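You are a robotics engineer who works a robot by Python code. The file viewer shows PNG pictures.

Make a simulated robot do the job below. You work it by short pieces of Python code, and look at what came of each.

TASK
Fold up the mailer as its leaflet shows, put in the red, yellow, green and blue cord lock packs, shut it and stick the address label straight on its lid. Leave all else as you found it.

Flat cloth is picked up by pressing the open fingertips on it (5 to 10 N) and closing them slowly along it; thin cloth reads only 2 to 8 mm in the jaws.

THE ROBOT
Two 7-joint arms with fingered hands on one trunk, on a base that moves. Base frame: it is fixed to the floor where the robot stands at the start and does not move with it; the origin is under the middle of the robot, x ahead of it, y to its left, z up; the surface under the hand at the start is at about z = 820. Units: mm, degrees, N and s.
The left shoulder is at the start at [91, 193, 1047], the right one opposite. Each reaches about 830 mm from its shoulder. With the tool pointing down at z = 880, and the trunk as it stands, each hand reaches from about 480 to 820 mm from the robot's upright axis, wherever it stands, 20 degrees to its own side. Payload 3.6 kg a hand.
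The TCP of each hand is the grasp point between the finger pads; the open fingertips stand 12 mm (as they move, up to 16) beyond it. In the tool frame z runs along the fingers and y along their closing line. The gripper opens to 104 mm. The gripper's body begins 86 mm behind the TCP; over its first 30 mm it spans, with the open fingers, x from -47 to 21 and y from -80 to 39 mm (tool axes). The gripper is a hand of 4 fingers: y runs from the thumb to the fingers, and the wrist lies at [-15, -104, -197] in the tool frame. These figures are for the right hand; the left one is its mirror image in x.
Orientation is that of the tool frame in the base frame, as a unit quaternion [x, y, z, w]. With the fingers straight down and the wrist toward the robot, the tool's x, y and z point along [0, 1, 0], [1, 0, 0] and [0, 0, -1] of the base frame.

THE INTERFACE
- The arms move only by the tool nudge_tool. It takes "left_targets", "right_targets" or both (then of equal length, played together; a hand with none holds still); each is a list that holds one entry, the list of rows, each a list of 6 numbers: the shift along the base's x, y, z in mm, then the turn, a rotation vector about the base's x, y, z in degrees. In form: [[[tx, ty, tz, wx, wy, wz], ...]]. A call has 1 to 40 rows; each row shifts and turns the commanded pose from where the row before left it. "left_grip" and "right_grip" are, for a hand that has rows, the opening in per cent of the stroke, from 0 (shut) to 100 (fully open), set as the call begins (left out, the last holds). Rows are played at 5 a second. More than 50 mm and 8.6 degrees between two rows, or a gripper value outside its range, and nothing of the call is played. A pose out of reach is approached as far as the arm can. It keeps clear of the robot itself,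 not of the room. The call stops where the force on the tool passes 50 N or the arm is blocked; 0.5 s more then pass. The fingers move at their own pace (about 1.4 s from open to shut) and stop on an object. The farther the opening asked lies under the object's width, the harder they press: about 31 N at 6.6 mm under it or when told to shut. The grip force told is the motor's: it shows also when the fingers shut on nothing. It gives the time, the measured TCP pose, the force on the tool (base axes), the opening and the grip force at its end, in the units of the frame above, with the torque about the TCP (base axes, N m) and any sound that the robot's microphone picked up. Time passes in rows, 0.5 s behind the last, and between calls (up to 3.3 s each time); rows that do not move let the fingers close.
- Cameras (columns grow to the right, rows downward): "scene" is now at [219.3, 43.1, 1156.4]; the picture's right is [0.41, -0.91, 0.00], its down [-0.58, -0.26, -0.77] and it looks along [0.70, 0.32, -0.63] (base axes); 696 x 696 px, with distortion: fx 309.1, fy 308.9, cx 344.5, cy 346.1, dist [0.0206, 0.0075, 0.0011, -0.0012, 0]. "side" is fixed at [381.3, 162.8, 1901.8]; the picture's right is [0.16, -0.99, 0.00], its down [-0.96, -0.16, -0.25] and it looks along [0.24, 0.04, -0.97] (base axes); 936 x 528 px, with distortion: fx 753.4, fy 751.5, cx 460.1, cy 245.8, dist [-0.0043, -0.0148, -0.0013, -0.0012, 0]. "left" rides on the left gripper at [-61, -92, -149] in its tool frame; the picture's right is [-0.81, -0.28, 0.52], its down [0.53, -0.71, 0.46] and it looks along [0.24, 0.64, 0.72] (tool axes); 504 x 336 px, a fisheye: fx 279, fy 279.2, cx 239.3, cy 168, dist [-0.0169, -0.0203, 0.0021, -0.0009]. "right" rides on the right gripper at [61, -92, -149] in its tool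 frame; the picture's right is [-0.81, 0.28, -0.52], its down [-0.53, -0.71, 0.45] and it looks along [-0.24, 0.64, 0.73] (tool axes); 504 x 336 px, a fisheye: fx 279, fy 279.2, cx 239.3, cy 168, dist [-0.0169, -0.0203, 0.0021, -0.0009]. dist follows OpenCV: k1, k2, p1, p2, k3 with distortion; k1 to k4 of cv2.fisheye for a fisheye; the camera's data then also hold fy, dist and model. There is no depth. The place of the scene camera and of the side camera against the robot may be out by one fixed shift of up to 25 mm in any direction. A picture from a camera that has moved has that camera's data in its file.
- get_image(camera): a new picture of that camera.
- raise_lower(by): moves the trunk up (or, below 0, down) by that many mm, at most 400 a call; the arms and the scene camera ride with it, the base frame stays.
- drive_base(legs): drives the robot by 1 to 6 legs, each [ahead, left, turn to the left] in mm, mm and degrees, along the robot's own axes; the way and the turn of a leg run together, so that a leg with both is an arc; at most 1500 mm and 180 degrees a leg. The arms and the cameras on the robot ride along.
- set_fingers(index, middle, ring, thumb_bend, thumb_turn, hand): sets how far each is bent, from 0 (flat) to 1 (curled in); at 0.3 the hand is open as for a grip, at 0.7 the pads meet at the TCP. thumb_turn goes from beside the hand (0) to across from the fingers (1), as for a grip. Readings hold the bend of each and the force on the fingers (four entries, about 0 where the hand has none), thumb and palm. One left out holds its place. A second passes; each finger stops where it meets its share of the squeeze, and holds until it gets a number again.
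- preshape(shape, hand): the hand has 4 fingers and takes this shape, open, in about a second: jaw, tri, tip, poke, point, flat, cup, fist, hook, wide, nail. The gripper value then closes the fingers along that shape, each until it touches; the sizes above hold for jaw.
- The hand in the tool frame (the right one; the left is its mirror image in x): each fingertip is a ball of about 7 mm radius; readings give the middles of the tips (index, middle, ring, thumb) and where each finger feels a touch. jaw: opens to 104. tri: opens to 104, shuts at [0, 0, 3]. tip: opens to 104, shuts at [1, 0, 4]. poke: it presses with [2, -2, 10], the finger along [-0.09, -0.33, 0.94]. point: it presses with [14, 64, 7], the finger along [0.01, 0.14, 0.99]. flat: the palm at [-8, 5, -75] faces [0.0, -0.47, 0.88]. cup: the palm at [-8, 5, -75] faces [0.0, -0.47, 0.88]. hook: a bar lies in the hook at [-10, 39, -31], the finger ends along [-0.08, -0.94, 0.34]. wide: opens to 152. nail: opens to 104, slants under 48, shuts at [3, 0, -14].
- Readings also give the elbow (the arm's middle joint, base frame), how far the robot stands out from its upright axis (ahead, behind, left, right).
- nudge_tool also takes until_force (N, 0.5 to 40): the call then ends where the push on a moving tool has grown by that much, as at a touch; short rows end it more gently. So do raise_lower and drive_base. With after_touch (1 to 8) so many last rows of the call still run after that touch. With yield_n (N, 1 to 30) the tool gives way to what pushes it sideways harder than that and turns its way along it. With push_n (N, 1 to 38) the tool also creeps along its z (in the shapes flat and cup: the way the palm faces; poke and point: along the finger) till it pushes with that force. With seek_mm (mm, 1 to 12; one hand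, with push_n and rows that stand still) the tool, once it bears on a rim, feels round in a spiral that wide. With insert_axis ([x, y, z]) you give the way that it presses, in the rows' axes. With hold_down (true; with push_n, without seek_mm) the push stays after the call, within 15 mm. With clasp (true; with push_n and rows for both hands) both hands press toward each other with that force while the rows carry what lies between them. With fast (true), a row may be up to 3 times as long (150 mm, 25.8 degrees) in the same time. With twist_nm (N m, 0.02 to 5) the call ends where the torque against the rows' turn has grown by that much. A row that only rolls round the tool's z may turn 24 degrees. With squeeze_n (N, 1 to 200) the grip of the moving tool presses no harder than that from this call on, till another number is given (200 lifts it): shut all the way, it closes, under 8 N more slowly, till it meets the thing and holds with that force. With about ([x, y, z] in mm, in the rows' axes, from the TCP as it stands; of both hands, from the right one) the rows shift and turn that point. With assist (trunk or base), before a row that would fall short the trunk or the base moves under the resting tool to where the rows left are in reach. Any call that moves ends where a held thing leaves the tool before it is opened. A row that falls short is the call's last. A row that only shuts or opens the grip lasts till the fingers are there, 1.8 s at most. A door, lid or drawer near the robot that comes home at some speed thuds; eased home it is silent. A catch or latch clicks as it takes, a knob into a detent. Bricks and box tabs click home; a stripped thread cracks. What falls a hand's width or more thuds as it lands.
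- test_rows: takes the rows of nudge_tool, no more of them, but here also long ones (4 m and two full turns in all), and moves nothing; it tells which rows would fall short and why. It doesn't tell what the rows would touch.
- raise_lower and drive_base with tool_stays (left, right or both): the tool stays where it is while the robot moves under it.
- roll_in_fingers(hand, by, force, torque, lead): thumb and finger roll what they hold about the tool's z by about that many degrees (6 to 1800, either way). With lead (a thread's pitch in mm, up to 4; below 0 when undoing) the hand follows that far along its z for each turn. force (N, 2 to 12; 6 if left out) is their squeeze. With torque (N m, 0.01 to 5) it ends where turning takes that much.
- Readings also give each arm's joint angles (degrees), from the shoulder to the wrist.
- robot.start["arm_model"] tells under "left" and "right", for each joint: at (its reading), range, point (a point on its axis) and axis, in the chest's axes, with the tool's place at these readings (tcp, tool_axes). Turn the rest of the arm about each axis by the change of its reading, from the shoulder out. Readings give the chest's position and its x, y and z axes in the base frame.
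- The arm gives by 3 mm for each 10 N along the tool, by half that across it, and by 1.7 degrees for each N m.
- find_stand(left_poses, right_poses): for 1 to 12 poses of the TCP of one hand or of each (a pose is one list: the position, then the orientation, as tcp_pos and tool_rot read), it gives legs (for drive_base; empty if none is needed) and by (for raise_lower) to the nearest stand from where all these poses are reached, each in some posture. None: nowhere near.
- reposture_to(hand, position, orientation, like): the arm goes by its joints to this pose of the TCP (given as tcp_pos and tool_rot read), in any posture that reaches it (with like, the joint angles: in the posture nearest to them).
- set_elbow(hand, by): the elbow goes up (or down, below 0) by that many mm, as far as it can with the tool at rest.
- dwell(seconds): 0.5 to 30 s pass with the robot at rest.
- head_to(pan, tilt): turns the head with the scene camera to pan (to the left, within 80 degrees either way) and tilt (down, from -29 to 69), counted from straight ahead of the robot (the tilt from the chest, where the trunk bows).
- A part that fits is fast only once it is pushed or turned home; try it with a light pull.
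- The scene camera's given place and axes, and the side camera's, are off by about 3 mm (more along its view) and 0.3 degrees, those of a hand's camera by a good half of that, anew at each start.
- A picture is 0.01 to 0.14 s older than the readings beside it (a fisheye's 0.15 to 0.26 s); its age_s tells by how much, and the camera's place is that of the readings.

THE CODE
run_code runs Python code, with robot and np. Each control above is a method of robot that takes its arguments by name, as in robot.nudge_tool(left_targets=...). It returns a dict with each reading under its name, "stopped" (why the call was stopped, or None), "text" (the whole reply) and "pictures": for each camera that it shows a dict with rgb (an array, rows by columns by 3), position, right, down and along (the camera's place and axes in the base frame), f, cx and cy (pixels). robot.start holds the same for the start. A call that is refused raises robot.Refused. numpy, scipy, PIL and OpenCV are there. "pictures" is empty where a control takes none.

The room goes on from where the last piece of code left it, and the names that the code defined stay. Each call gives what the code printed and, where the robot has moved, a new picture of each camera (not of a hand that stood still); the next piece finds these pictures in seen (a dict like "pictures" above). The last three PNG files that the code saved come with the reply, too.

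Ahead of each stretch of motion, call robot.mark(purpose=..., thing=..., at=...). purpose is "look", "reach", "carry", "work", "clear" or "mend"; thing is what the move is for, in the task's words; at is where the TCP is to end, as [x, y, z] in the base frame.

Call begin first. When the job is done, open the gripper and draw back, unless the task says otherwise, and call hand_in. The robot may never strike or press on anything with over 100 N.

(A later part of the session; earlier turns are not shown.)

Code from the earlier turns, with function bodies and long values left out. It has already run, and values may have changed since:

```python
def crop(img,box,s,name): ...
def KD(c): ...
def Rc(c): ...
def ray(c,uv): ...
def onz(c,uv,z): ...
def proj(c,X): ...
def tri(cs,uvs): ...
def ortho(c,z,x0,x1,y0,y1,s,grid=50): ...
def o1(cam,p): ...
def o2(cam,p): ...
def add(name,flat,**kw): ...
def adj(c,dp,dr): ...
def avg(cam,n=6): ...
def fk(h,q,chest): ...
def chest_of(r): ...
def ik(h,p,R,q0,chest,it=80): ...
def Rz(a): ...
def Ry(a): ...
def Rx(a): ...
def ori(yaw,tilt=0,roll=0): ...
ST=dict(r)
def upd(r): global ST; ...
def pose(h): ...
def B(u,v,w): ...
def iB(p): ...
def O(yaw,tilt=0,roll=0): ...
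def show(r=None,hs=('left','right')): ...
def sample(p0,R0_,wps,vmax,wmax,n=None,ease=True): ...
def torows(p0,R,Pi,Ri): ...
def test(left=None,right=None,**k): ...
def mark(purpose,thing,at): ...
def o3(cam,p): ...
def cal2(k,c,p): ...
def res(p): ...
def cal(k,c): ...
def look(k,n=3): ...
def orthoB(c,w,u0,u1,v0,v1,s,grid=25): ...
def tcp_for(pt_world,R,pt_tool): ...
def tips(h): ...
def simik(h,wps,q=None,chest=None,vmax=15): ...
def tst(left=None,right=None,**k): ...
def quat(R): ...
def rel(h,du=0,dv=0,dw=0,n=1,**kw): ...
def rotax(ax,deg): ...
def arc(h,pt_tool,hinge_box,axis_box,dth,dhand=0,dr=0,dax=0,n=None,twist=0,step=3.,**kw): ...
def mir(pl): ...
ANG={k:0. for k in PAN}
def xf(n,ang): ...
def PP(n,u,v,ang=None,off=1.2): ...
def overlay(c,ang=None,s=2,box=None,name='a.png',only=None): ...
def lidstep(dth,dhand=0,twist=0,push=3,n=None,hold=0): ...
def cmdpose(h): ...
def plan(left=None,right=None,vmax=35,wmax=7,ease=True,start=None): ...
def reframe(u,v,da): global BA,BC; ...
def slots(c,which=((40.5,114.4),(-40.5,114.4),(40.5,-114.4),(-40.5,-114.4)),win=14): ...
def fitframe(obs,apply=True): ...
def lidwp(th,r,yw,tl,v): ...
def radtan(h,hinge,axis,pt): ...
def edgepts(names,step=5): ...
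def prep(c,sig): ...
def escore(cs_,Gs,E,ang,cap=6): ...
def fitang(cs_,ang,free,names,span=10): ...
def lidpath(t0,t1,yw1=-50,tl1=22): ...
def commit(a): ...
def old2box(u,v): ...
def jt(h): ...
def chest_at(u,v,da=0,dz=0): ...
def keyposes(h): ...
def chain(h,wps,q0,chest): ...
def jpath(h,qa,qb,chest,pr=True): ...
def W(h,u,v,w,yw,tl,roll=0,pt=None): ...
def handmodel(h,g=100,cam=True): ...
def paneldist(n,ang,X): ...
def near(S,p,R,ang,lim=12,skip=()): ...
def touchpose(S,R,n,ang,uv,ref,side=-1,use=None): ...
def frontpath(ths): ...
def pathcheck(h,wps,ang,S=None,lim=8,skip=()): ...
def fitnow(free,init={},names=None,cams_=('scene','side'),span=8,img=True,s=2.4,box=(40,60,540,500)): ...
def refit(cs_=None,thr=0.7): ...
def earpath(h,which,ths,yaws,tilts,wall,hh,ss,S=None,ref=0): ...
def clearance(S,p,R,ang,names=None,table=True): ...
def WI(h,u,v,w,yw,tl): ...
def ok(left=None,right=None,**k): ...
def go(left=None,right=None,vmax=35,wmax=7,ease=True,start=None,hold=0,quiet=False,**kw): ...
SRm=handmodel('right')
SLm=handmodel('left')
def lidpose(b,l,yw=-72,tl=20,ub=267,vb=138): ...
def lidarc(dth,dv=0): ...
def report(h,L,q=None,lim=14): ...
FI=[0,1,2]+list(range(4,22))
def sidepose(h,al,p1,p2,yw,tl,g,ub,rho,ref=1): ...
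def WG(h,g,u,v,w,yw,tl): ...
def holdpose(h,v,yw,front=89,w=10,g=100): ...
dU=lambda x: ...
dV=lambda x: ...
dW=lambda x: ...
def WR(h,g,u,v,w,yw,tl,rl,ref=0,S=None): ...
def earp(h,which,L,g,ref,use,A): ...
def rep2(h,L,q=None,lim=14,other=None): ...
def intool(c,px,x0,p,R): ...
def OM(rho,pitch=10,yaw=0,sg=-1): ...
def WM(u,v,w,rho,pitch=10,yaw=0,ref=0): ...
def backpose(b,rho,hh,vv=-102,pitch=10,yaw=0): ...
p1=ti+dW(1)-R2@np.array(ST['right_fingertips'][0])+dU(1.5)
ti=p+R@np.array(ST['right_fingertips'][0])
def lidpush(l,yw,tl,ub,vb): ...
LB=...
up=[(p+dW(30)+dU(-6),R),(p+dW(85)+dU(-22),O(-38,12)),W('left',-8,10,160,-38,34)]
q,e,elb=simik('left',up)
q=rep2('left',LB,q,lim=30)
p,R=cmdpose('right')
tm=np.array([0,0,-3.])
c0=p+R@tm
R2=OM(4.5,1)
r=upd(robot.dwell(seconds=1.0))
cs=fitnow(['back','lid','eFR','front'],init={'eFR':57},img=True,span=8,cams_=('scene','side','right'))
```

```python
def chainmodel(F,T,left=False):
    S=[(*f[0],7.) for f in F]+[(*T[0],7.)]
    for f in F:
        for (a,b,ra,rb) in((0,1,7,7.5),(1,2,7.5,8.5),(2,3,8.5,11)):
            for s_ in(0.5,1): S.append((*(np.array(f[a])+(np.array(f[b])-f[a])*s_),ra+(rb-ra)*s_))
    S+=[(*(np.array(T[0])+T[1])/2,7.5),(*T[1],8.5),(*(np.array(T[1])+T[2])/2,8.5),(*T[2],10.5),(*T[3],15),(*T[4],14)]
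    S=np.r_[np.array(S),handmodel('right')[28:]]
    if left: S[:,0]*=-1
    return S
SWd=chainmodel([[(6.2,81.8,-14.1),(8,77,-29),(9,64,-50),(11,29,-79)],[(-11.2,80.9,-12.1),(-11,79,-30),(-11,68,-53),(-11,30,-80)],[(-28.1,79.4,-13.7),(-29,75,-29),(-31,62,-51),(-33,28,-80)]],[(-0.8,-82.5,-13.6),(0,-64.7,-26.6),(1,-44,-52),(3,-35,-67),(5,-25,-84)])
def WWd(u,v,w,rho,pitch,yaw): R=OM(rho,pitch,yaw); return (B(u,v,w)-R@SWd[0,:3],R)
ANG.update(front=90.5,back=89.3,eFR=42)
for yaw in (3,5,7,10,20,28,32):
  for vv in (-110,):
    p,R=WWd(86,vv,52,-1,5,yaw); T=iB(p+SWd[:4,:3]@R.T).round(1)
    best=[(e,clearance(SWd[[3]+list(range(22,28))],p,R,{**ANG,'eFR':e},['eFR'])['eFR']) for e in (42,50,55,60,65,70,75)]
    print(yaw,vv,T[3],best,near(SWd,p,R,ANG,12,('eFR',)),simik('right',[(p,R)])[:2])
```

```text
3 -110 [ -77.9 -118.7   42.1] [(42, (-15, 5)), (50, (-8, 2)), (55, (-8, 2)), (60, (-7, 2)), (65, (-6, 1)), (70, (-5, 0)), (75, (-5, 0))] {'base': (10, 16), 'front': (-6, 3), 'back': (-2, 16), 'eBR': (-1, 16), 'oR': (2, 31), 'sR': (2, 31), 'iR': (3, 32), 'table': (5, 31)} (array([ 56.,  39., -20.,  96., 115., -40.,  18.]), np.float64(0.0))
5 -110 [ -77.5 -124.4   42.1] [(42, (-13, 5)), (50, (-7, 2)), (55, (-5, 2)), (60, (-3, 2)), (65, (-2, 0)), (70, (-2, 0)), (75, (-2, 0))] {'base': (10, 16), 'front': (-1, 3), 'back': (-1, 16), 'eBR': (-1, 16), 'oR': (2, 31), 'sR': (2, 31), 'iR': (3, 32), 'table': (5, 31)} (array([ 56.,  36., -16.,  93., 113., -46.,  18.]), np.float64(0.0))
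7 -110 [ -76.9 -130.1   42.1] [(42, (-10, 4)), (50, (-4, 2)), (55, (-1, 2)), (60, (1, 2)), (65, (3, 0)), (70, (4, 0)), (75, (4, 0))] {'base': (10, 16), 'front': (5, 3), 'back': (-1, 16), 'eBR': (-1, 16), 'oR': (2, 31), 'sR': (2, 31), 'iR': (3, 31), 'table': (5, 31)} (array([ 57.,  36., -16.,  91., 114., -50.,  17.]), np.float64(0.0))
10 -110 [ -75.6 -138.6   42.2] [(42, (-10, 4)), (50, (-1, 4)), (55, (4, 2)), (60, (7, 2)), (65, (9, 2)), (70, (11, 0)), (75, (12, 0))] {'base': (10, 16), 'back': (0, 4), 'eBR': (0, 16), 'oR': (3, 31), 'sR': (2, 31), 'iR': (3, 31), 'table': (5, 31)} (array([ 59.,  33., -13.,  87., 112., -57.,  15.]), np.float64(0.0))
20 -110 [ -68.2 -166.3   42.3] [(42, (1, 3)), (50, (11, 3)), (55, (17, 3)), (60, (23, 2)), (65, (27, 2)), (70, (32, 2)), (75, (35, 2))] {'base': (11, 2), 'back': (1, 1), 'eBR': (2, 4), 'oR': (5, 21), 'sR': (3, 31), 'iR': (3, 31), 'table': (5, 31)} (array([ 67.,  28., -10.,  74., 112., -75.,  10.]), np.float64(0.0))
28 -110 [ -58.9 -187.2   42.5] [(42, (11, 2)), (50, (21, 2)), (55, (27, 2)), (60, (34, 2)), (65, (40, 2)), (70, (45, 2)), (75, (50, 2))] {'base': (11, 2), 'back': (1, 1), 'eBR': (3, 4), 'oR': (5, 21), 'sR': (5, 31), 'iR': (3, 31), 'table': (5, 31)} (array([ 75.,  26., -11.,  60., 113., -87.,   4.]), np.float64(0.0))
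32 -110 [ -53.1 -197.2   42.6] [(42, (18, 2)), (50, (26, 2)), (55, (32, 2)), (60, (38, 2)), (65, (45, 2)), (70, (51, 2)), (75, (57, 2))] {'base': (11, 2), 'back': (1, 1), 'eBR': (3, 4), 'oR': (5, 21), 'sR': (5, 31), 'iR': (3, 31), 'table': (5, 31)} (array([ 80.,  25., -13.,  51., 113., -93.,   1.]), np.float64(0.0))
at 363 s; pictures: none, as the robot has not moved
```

```python
def onback(S,v,w,rho,pitch,yaw,b=88):
    R=OM(rho,pitch,yaw)
    for u in np.arange(110,70,-0.25):
        p=B(u,v,w)-R@S[0,:3]
        if (paneldist('back',{**ANG,'back':b},p+S[FI,:3]@R.T)-S[FI,3]).min()<=0: return p,R
S82=SWd.copy(); S82[:28,:3]=SWd[:28,:3]*0.5+SRm[:28,:3]*0.5; S82[:4,:3]=np.array(ST['right_fingertips']); S82[22:28,:3]=[(0,-62,-13),(0,-57,-23),(0,-50,-36),(1,-44,-50),(3,-35,-67),(5,-25,-84)]
w1=[onback(S82,-101,69,10,8,0)]
w2=[onback(SWd,-106,69,10,8,8),onback(SWd,-107,68,9,8,26),onback(SWd,-108,56,0,6,26)]
w3=[onback(SWd,-109,55,-1,5,17),onback(SWd,-110,54,-1,5,10),onback(SWd,-110,53.5,-1,5,6.5,89)]
for p,R in w1: print(iB(p+S82[:4,:3]@R.T).round().tolist(),near(S82,p,R,ANG,12))
for p,R in w2+w3: print(iB(p+SWd[:4,:3]@R.T).round().tolist(),near(SWd,p,R,ANG,12))
ok(right=w1+w2+w3,vmax=12,wmax=4)
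mark('mend','mailer: take both walls in a wide grip',w2[-1][0])
go(right=w1,vmax=8,wmax=4,quiet=True)
r=go(right=w2,vmax=14,wmax=5,right_grip=100); print(r['right_fingertips'])
cs=fitnow(['back','lid','eFR','front'],init={'eFR':45},img=True,span=6,cams_=('scene','side','right'))
```

```text
[[91.0, -101.0, 69.0], [88.0, -100.0, 52.0], [85.0, -108.0, 37.0], [-43.0, -102.0, 87.0]] {'back': (1, 2), 'lid': (8, 0), 'eBR': (3, 16), 'dR': (9, 8)}
[[94.0, -106.0, 69.0], [90.0, -107.0, 52.0], [87.0, -111.0, 36.0], [-67.0, -129.0, 90.0]] {'back': (1, 16), 'lid': (9, 4), 'eFR': (10, 3), 'eBR': (1, 16), 'dR': (8, 7)}
[[91.0, -107.0, 68.0], [87.0, -108.0, 51.0], [85.0, -112.0, 34.0], [-56.0, -179.0, 84.0]] {'back': (1, 2), 'lid': (8, 0), 'eBR': (2, 16), 'dR': (11, 0)}
[[86.0, -108.0, 56.0], [85.0, -108.0, 38.0], [85.0, -112.0, 22.0], [-61.0, -180.0, 49.0]] {'back': (1, 1), 'eFR': (8, 23), 'eBR': (3, 16), 'oR': (11, 21), 'sR': (10, 31), 'iR': (9, 31), 'table': (11, 31)}
[[87.0, -109.0, 55.0], [86.0, -109.0, 37.0], [86.0, -112.0, 21.0], [-70.0, -157.0, 45.0]] {'back': (1, 2), 'eFR': (-2, 24), 'eBR': (2, 16), 'oR': (7, 31), 'sR': (6, 31), 'iR': (6, 31), 'table': (8, 31)}
[[87.0, -110.0, 54.0], [87.0, -110.0, 36.0], [86.0, -113.0, 20.0], [-74.0, -139.0, 44.0]] {'back': (1, 16), 'eFR': (-10, 25), 'eBR': (1, 16), 'oR': (5, 31), 'sR': (4, 31), 'iR': (5, 31), 'table': (7, 31)}
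[[87.0, -110.0, 54.0], [86.0, -110.0, 36.0], [86.0, -113.0, 19.0], [-76.0, -129.0, 44.0]] {'front': (4, 3), 'back': (0, 16), 'eFR': (-10, 25), 'eBR': (0, 16), 'oR': (4, 31), 'sR': (4, 31), 'iR': (4, 31), 'table': (6, 31)}
t 368.9 stopped: None
right tcp [ 581.7 -260.   865.6] box [   8.2 -132.    45.6] F [2.5 0.5 1.3] w 151.8 wide ff [1.8, 0.2, 0.0, 0.0, 0.1, 0.1]
   tips(box) [[89.2, -108.7, 53.0], [89.6, -109.1, 35.8], [92.6, -113.3, 20.4], [-60.5, -182.1, 47.1]] q [78.0, 37.0, -32.0, 64.0, 132.0, -74.0, 1.0] elb [ 357. -561.  877.]
  > left_still pressing with: 24
  > left_touch: [-, [7.9, 62.4, 10.3], -, [-1.4, -29.7, -65.0]]
  > right_touch: [[6.3, 77.4, -12.9], -, -, -]
  > right joints allow a turn about the tool's z of: [110.0, -40.0]
[[5.7, 83.1, -14.8], [-11.5, 83.2, -13.6], [-27.3, 84.1, -17.0], [0.1, -83.7, -15.4]]
{'back': 84.8, 'lid': 24.9, 'eFR': 62.6, 'front': 91.2} 1.579
at 371 s; pictures: scene, right, side, a.png, b.png, c.png
```

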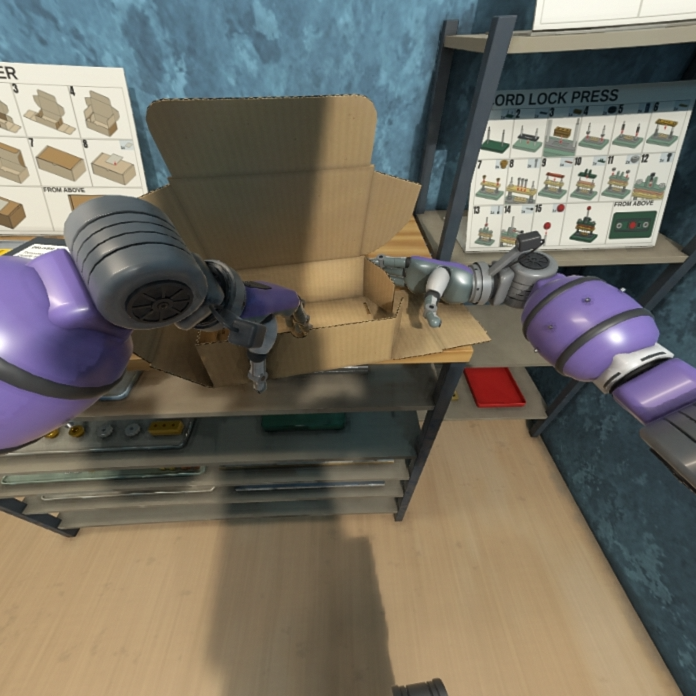

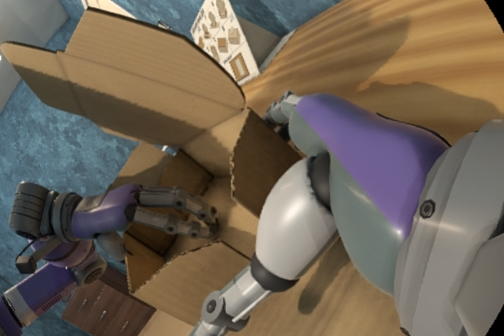

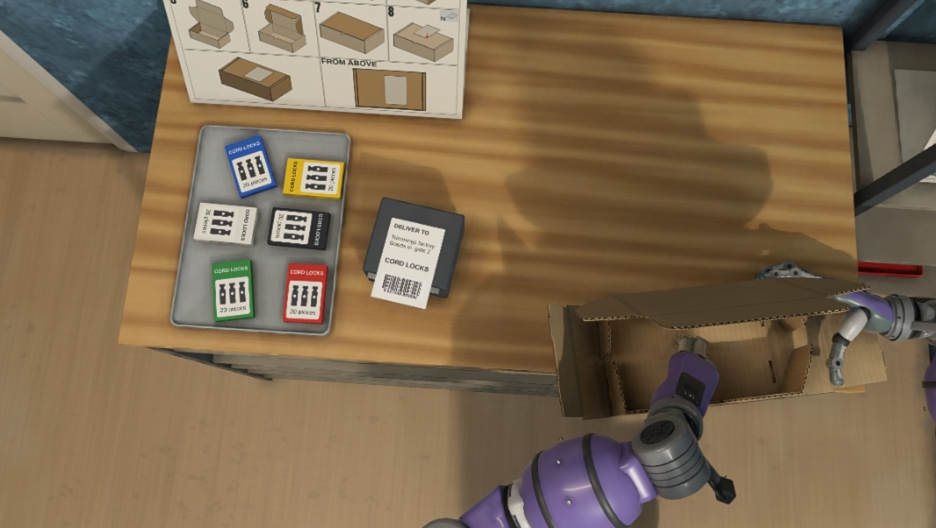

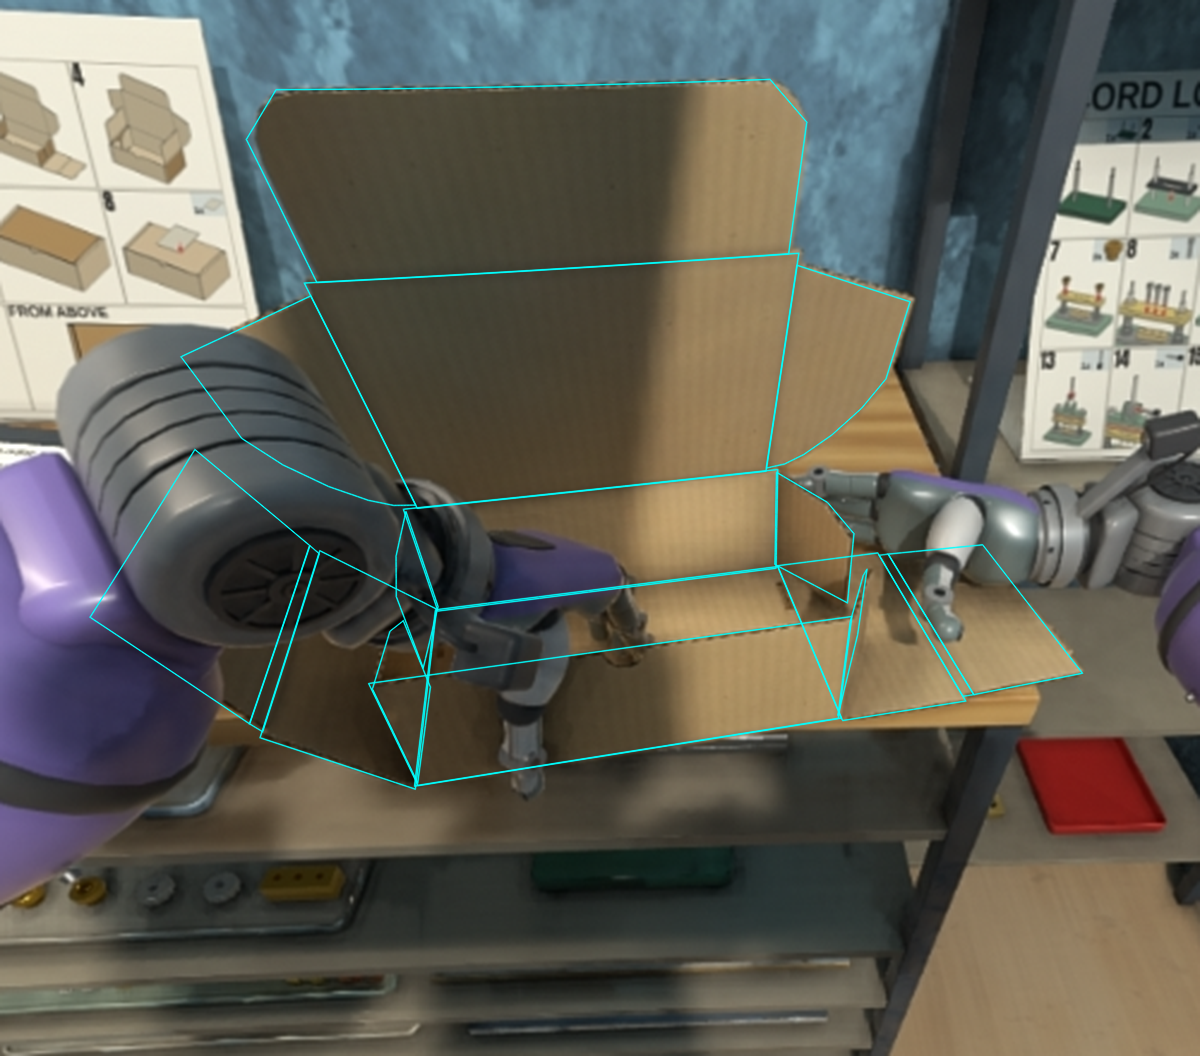

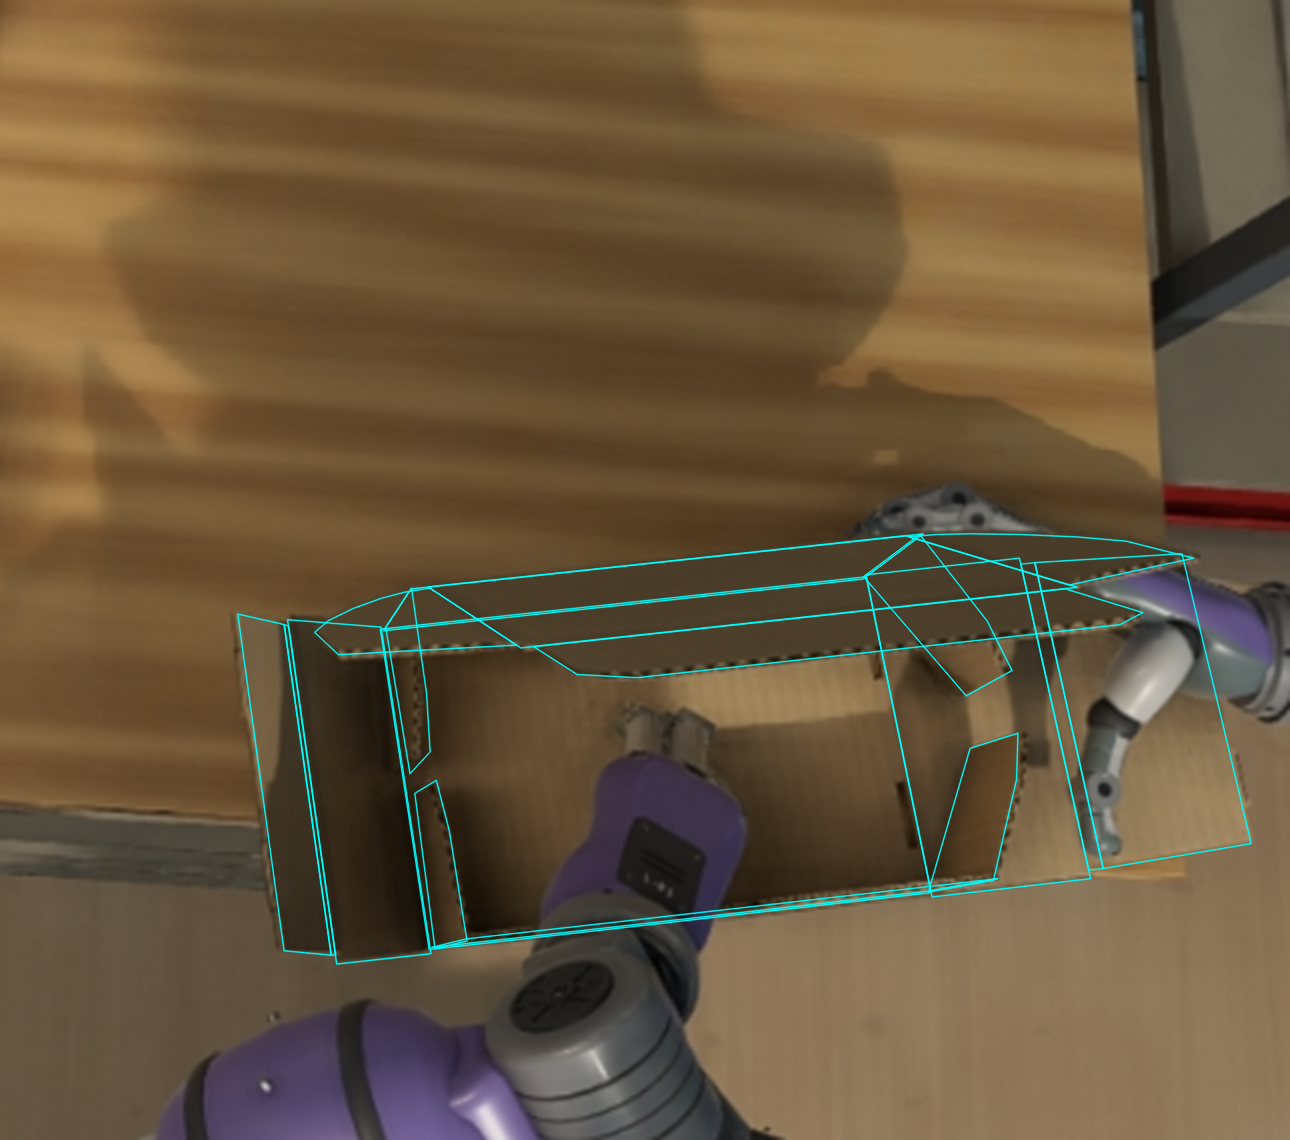

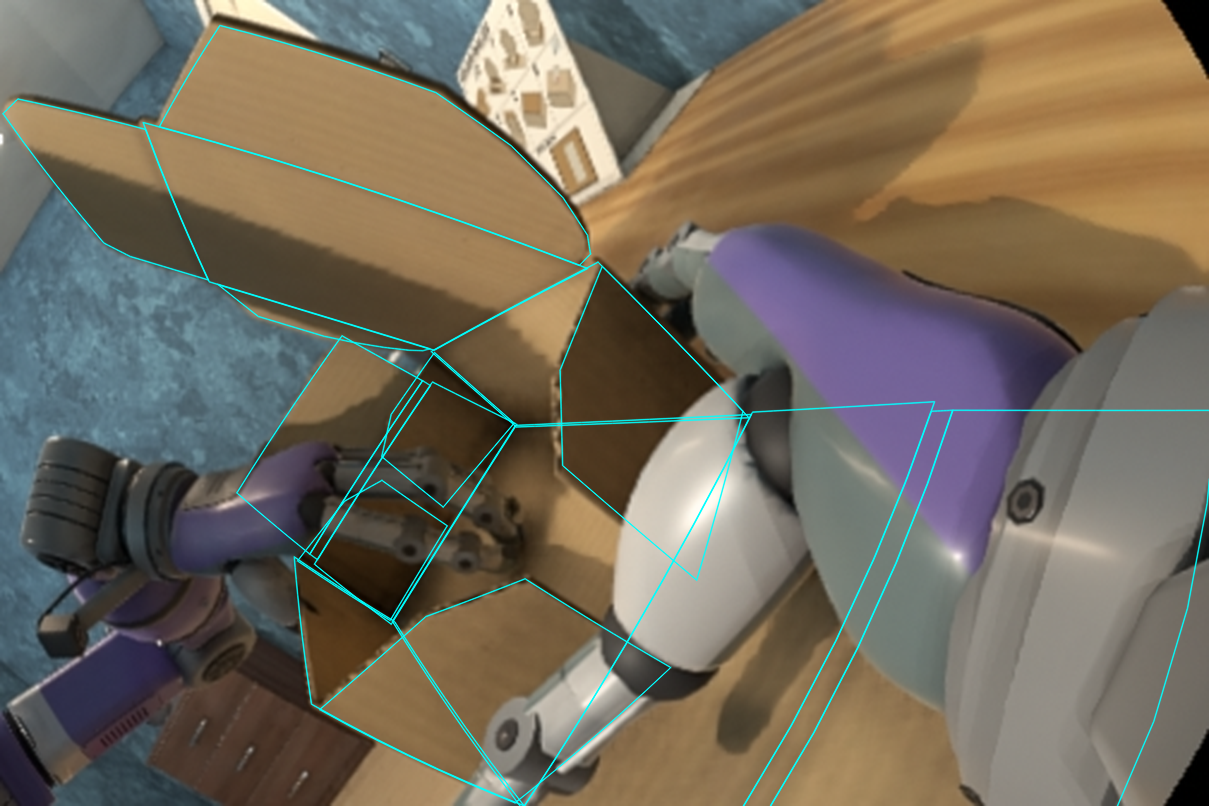

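```python
SWd[:4,:3]=np.array(ST['right_fingertips']); SWd[4:6,1]+=1.3; SWd[10:12,1]+=2; SWd[16:18,1]+=4
w3=[onback(SWd,-109,54,-1,5,17),onback(SWd,-110,54,-1,5,10,89),onback(SWd,-110,53.5,-1,5,5.8,90)]
for p,R in w3: print(iB(p+SWd[:4,:3]@R.T).round().tolist(),near(SWd,p,R,ANG,12))
mark('mend','mailer: take both walls in a wide grip',w3[-1][0])
r=go(right=w3,vmax=8,wmax=3); print(r['right_fingertips'])
mark('work','mailer: hold the right flap down',w3[-1][0]-dW(5))
r=rel('right',dw=-14,n=10,until_force=9)
r=upd(robot.dwell(seconds=0.5)); show(r,['right']); print(r['right_fingertips'],r['right_ft_torque'])
cs=fitnow(['back','lid','eFR','front'],img=True,span=4,cams_=('scene','side','right'))
```

```text
[[87.0, -109.0, 54.0], [87.0, -109.0, 37.0], [90.0, -114.0, 21.0], [-72.0, -159.0, 46.0]] {'back': (-3, 4), 'eBR': (-2, 4), 'oR': (7, 31), 'sR': (5, 31), 'iR': (5, 31), 'table': (7, 31)}
[[86.0, -110.0, 54.0], [87.0, -110.0, 37.0], [89.0, -115.0, 21.0], [-77.0, -140.0, 46.0]] {'back': (-4, 4), 'eFR': (8, 23), 'eBR': (-3, 4), 'oR': (5, 31), 'sR': (5, 31), 'iR': (5, 31), 'table': (7, 31)}
[[86.0, -110.0, 54.0], [86.0, -110.0, 36.0], [88.0, -115.0, 21.0], [-80.0, -128.0, 45.0]] {'front': (4, 3), 'back': (-5, 4), 'eFR': (0, 23), 'eBR': (-4, 4), 'oR': (4, 31), 'sR': (4, 31), 'iR': (5, 31), 'table': (7, 31)}
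t 373.8 stopped: None
right tcp [ 567.8 -233.8  865.7] box [   1.8 -103.1   45.7] F [ 1.7 -0.3 -0.9] w 151.8 wide ff [2.2, 0.2, 0.0, 0.0, 0.0, 0.1]
   tips(box) [[85.7, -108.7, 54.3], [86.2, -108.9, 37.1], [87.9, -113.6, 21.7], [-79.9, -127.0, 45.5]] q [61.0, 45.0, -29.0, 93.0, 128.0, -39.0, 10.0] elb [ 298. -609.  853.]
  > left_still pressing with: 24
  > left_touch: [-, [8.2, 62.6, 11.7], -, [-1.1, -30.6, -65.0]]
  > right_touch: [[6.6, 74.4, -22.4], -, -, -]
  > right joints allow a turn about the tool's z of: [140.0, -90.0]
[[5.7, 83.1, -14.8], [-11.5, 83.2, -13.6], [-27.3, 84.1, -17.0], [0.1, -83.7, -15.4]]
t 376.2 stopped: stopped in row 9 (right hand): the force on the tool changed by as much as was asked; the commanded pose now lies on the row's line, as far along as the tool got
right tcp [ 568.5 -234.5  858.2] box [   2.2 -103.9   38.2] F [3.1 0.3 1.2] w 151.8 wide ff [3.6, 0.0, 0.0, 0.1, 0.0, 1.2]
   tips(box) [[85.2, -109.4, 46.8], [86.7, -110.0, 29.9], [88.4, -114.8, 14.5], [-79.5, -127.7, 38.1]] q [61.0, 45.0, -29.0, 92.0, 127.0, -39.0, 9.0] elb [ 298. -608.  852.]
  > left_still pressing with: 24
  > left_touch: [-, [8.3, 61.7, 11.0], -, [-0.5, -31.2, -65.7]]
  > right_touch: [[5.7, 74.7, -22.5], -, -, -]
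  > right joints allow a turn about the tool's z of: [140.0, -90.0]
  > stopped in row 9 (right hand): the force on the tool changed by as much as was asked; the commanded pose now lies on the row's line, as far along as the tool got
t 376.9 stopped: None
right tcp [ 568.3 -234.6  858.6] box [   2.  -104.    38.6] F [ 5.1 -0.   1.4] w 151.8 wide ff [3.4, 0.2, 0.0, 0.1, 0.1, 1.3]
   tips(box) [[86.5, -109.1, 47.1], [86.5, -109.9, 29.8], [88.1, -114.7, 14.4], [-79.7, -127.8, 38.7]] q [61.0, 45.0, -29.0, 92.0, 128.0, -39.0, 9.0] elb [ 296. -608.  850.]
  > left_mean force: [-2.54, 0.67, 24.06]
  > left_still pressing with: 24
  > left_touch: [-, [8.2, 62.3, 11.9], -, [0.4, -29.9, -64.1]]
  > right_mean force: [3.73, 0.25, 2.09]
  > right_touch: [[6.2, 75.5, -22.1], -, -, -]
[[5.8, 83.6, -14.4], [-11.5, 83.2, -13.6], [-27.3, 84.1, -17.0], [0.1, -83.7, -15.4]] [-0.15, -0.03, 0.09]
{'back': 90.2, 'lid': 25.2, 'eFR': 63.9, 'front': 91.1} 1.526
at 379 s; pictures: scene, right, side, a.png, b.png, c.png
```

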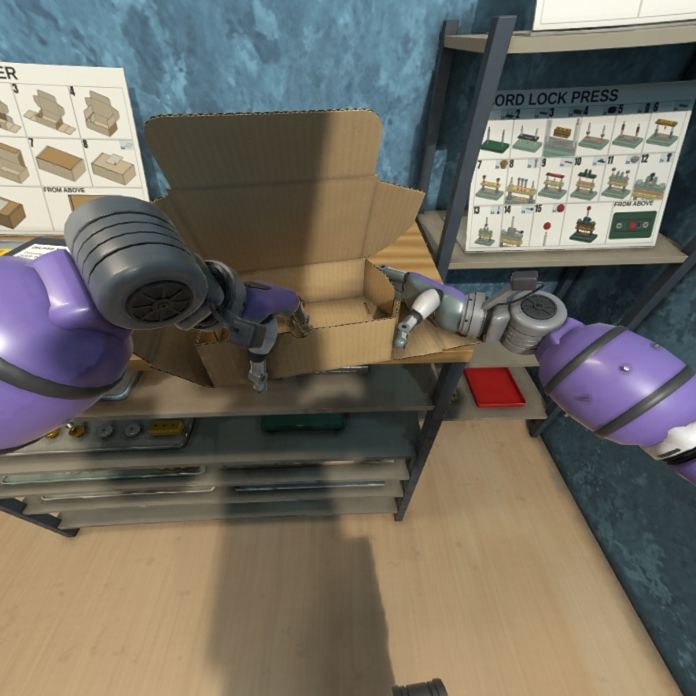

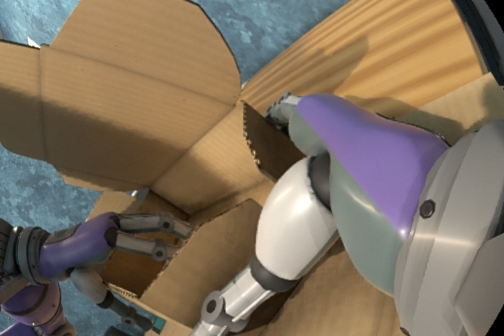

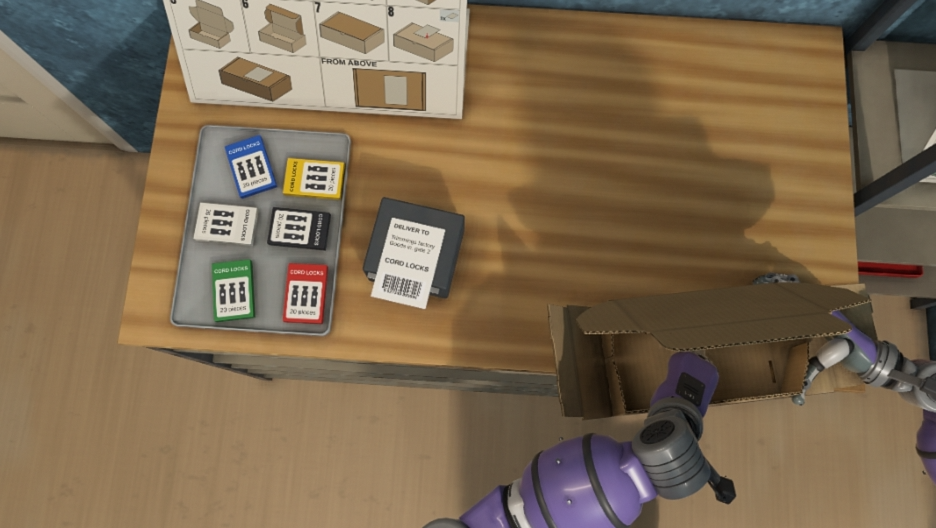

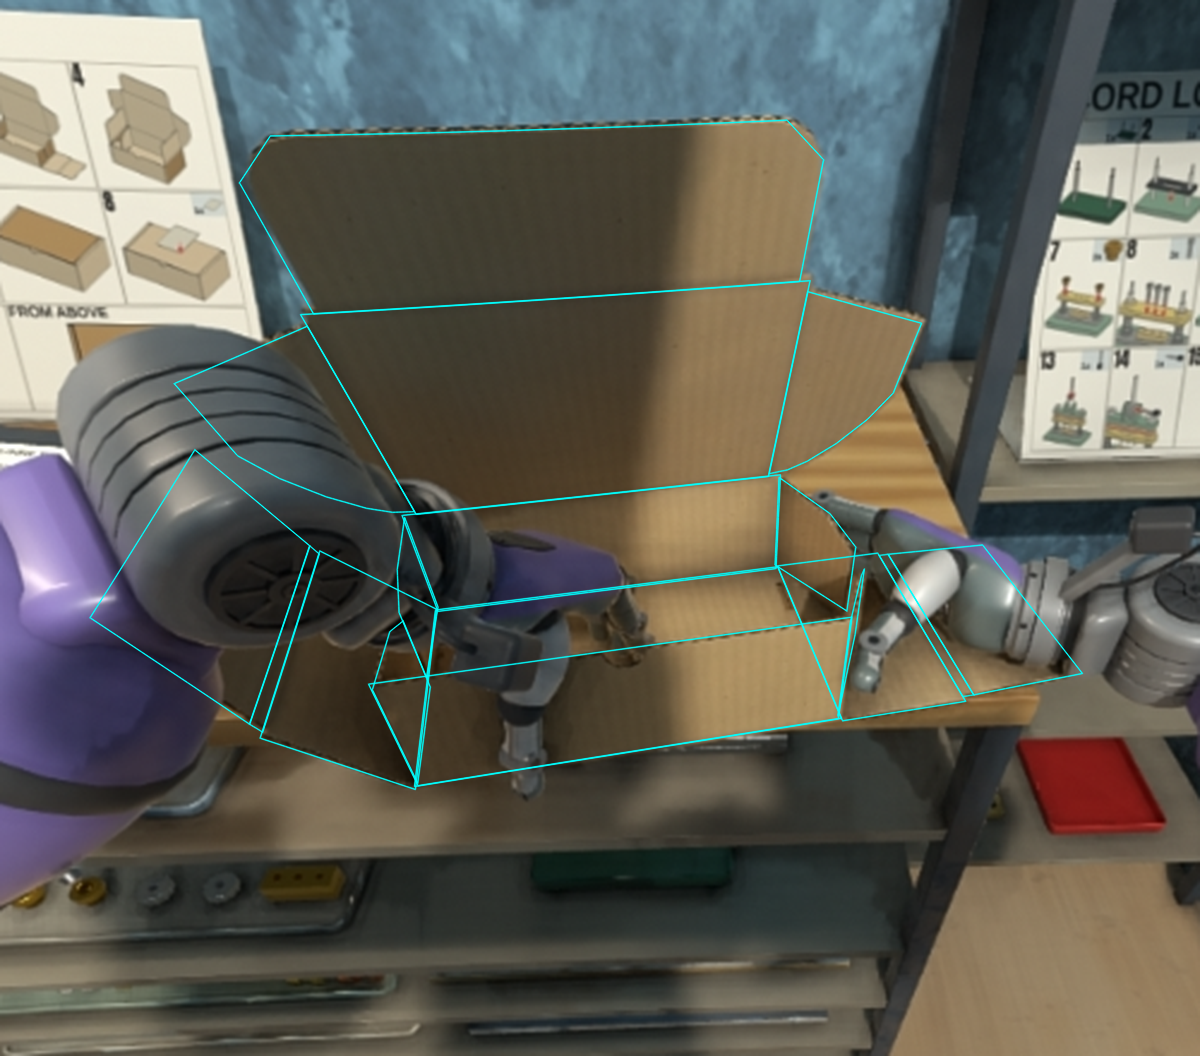

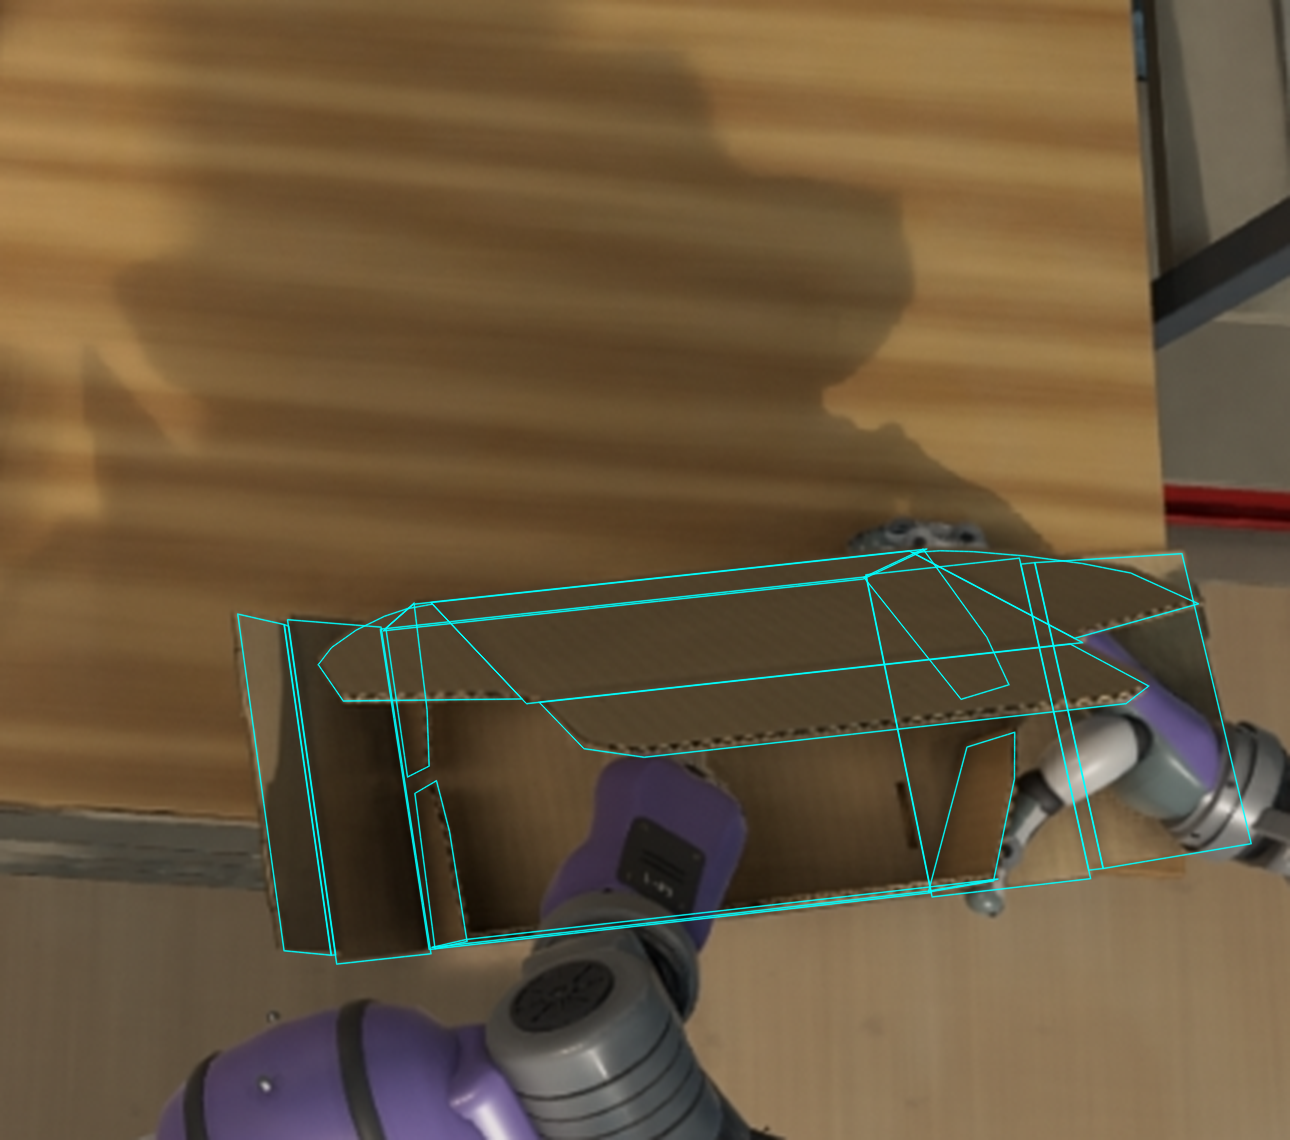

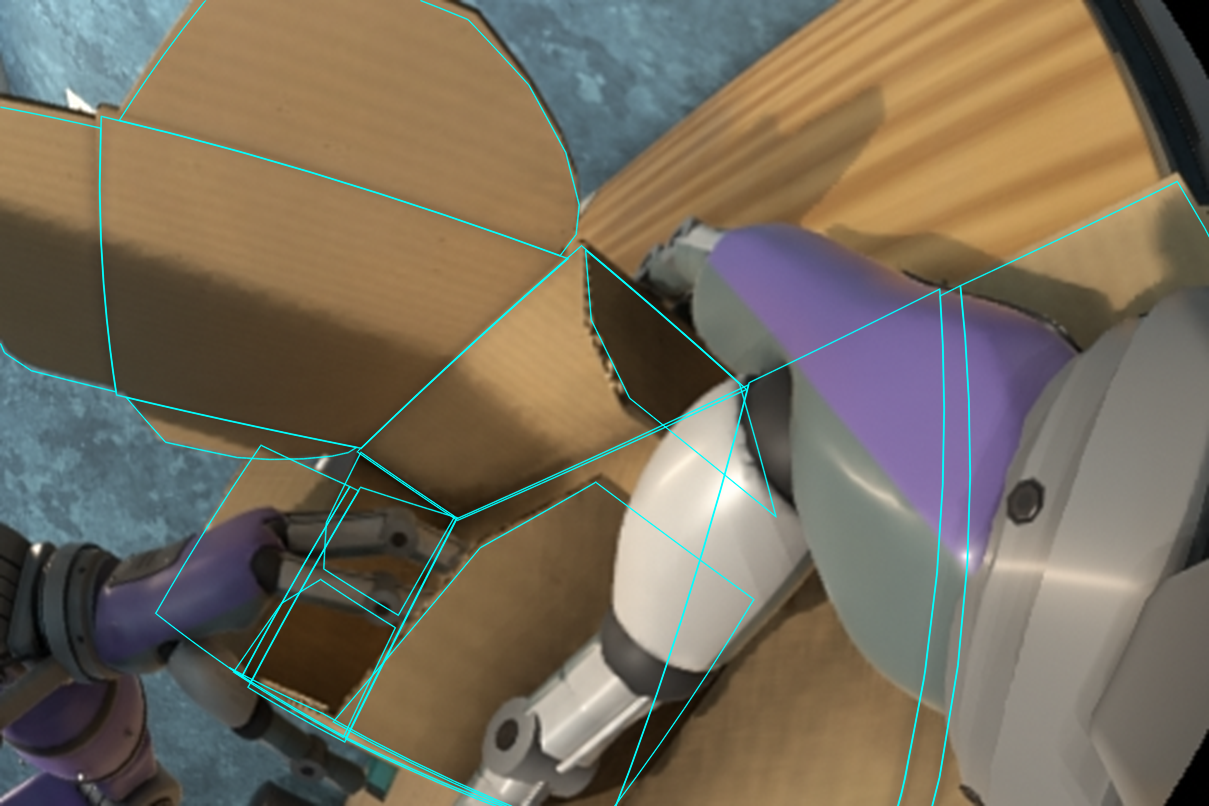

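```python
p,R=cmdpose('right'); ti=p+R@SWd[0,:3]; Rr_=Rz(-1.6); 
mark('work','mailer: hold both walls upright',p+dV(2))
r=go(right=[(ti+Rr_@(p-ti)+dU(-0.3),Rr_@R)],vmax=1,wmax=0.6,ease=False,hold=1); print(r['right_fingertips'])
r=upd(robot.nudge_tool(right_targets=[[[0]*6]*6],push_n=14,insert_axis=[0,0,-1],hold_down=True)); show(r); print(r['right_fingertips'],r['right_ft_torque'])
cs=fitnow(['back','lid','eFR','front'],img=True,span=4,cams_=('scene','side','right'))
```

```text
t 380.8 stopped: None
right tcp [ 568.1 -233.8  858.9] box [   2.  -103.1   38.9] F [3.3 0.3 0.2] w 151.8 wide ff [3.3, 0.0, 0.0, 0.0, 0.3, 0.9]
   tips(box) [[84.3, -110.7, 46.3], [86.3, -111.4, 30.2], [87.8, -116.0, 14.7], [-80.9, -126.0, 38.7]] q [60.0, 45.0, -29.0, 94.0, 127.0, -37.0, 10.0] elb [ 293. -610.  849.]
  > left_still pressing with: 24
  > left_touch: [-, [7.8, 62.2, 11.0], -, [-0.7, -30.5, -65.3]]
  > right_touch: [[5.8, 75.1, -21.8], -, -, [0.2, -76.2, -12.5]]
  > right joints allow a turn about the tool's z of: [150.0, -90.0]
[[4.7, 81.6, -14.2], [-11.5, 83.2, -13.6], [-27.3, 84.1, -17.0], [-0.2, -84.4, -16.6]]
t 382.6 stopped: None
left tcp [ 485.2 -122.   832.7] box [-48.3  26.6  12.7] F [-0.7 -0.9 22. ] w 94.0 jaw ff [0.0, 22.6, 0.0, 0.1, 1.4, 0.1]
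   tips(box) [[-5.8, -12.5, 11.7], [6.1, -0.7, 9.9], [15.3, 12.8, 14.1], [-93.1, 59.1, 9.8]] q [93.0, 34.0, -56.0, 119.0, 49.0, -82.0, 34.0] elb [229. 144. 916.]
right tcp [ 568.6 -233.9  853.7] box [   2.5 -103.4   33.7] F [ 4.5  1.4 13.9] w 152.1 wide ff [3.2, 0.0, 0.1, 0.1, 1.0, 2.1]
   tips(box) [[86.7, -111.5, 42.1], [86.7, -111.8, 25.0], [88.2, -117.0, 9.7], [-80.4, -126.4, 34.6]] q [61.0, 46.0, -30.0, 94.0, 125.0, -36.0, 11.0] elb [ 296. -611.  852.]
  > left_mean force: [-1.88, 0.35, 23.45]
  > left_still pressing with: 24
  > left_touch: [-, [7.7, 62.6, 11.2], -, [-0.6, -30.0, -64.9]]
  > right_mean force: [4.04, 2.42, 12.66]
  > right_still pressing with: 14
  > right_touch: [[6.5, 74.8, -23.0], -, -, [-0.4, -76.3, -12.1]]
  > right joints allow a turn about the tool's z of: [150.0, -90.0]
  > the right wrist leant on something, up to 11 N
[[5.5, 83.4, -15.5], [-11.5, 83.2, -13.6], [-27.3, 84.1, -17.0], [-0.2, -84.4, -16.6]] [-1.45, -0.05, 0.14]
{'back': 90.1, 'lid': 25.3, 'eFR': 73.5, 'front': 91.2} 1.52
at 385 s; pictures: scene, right, side, a.png, b.png, c.png
```

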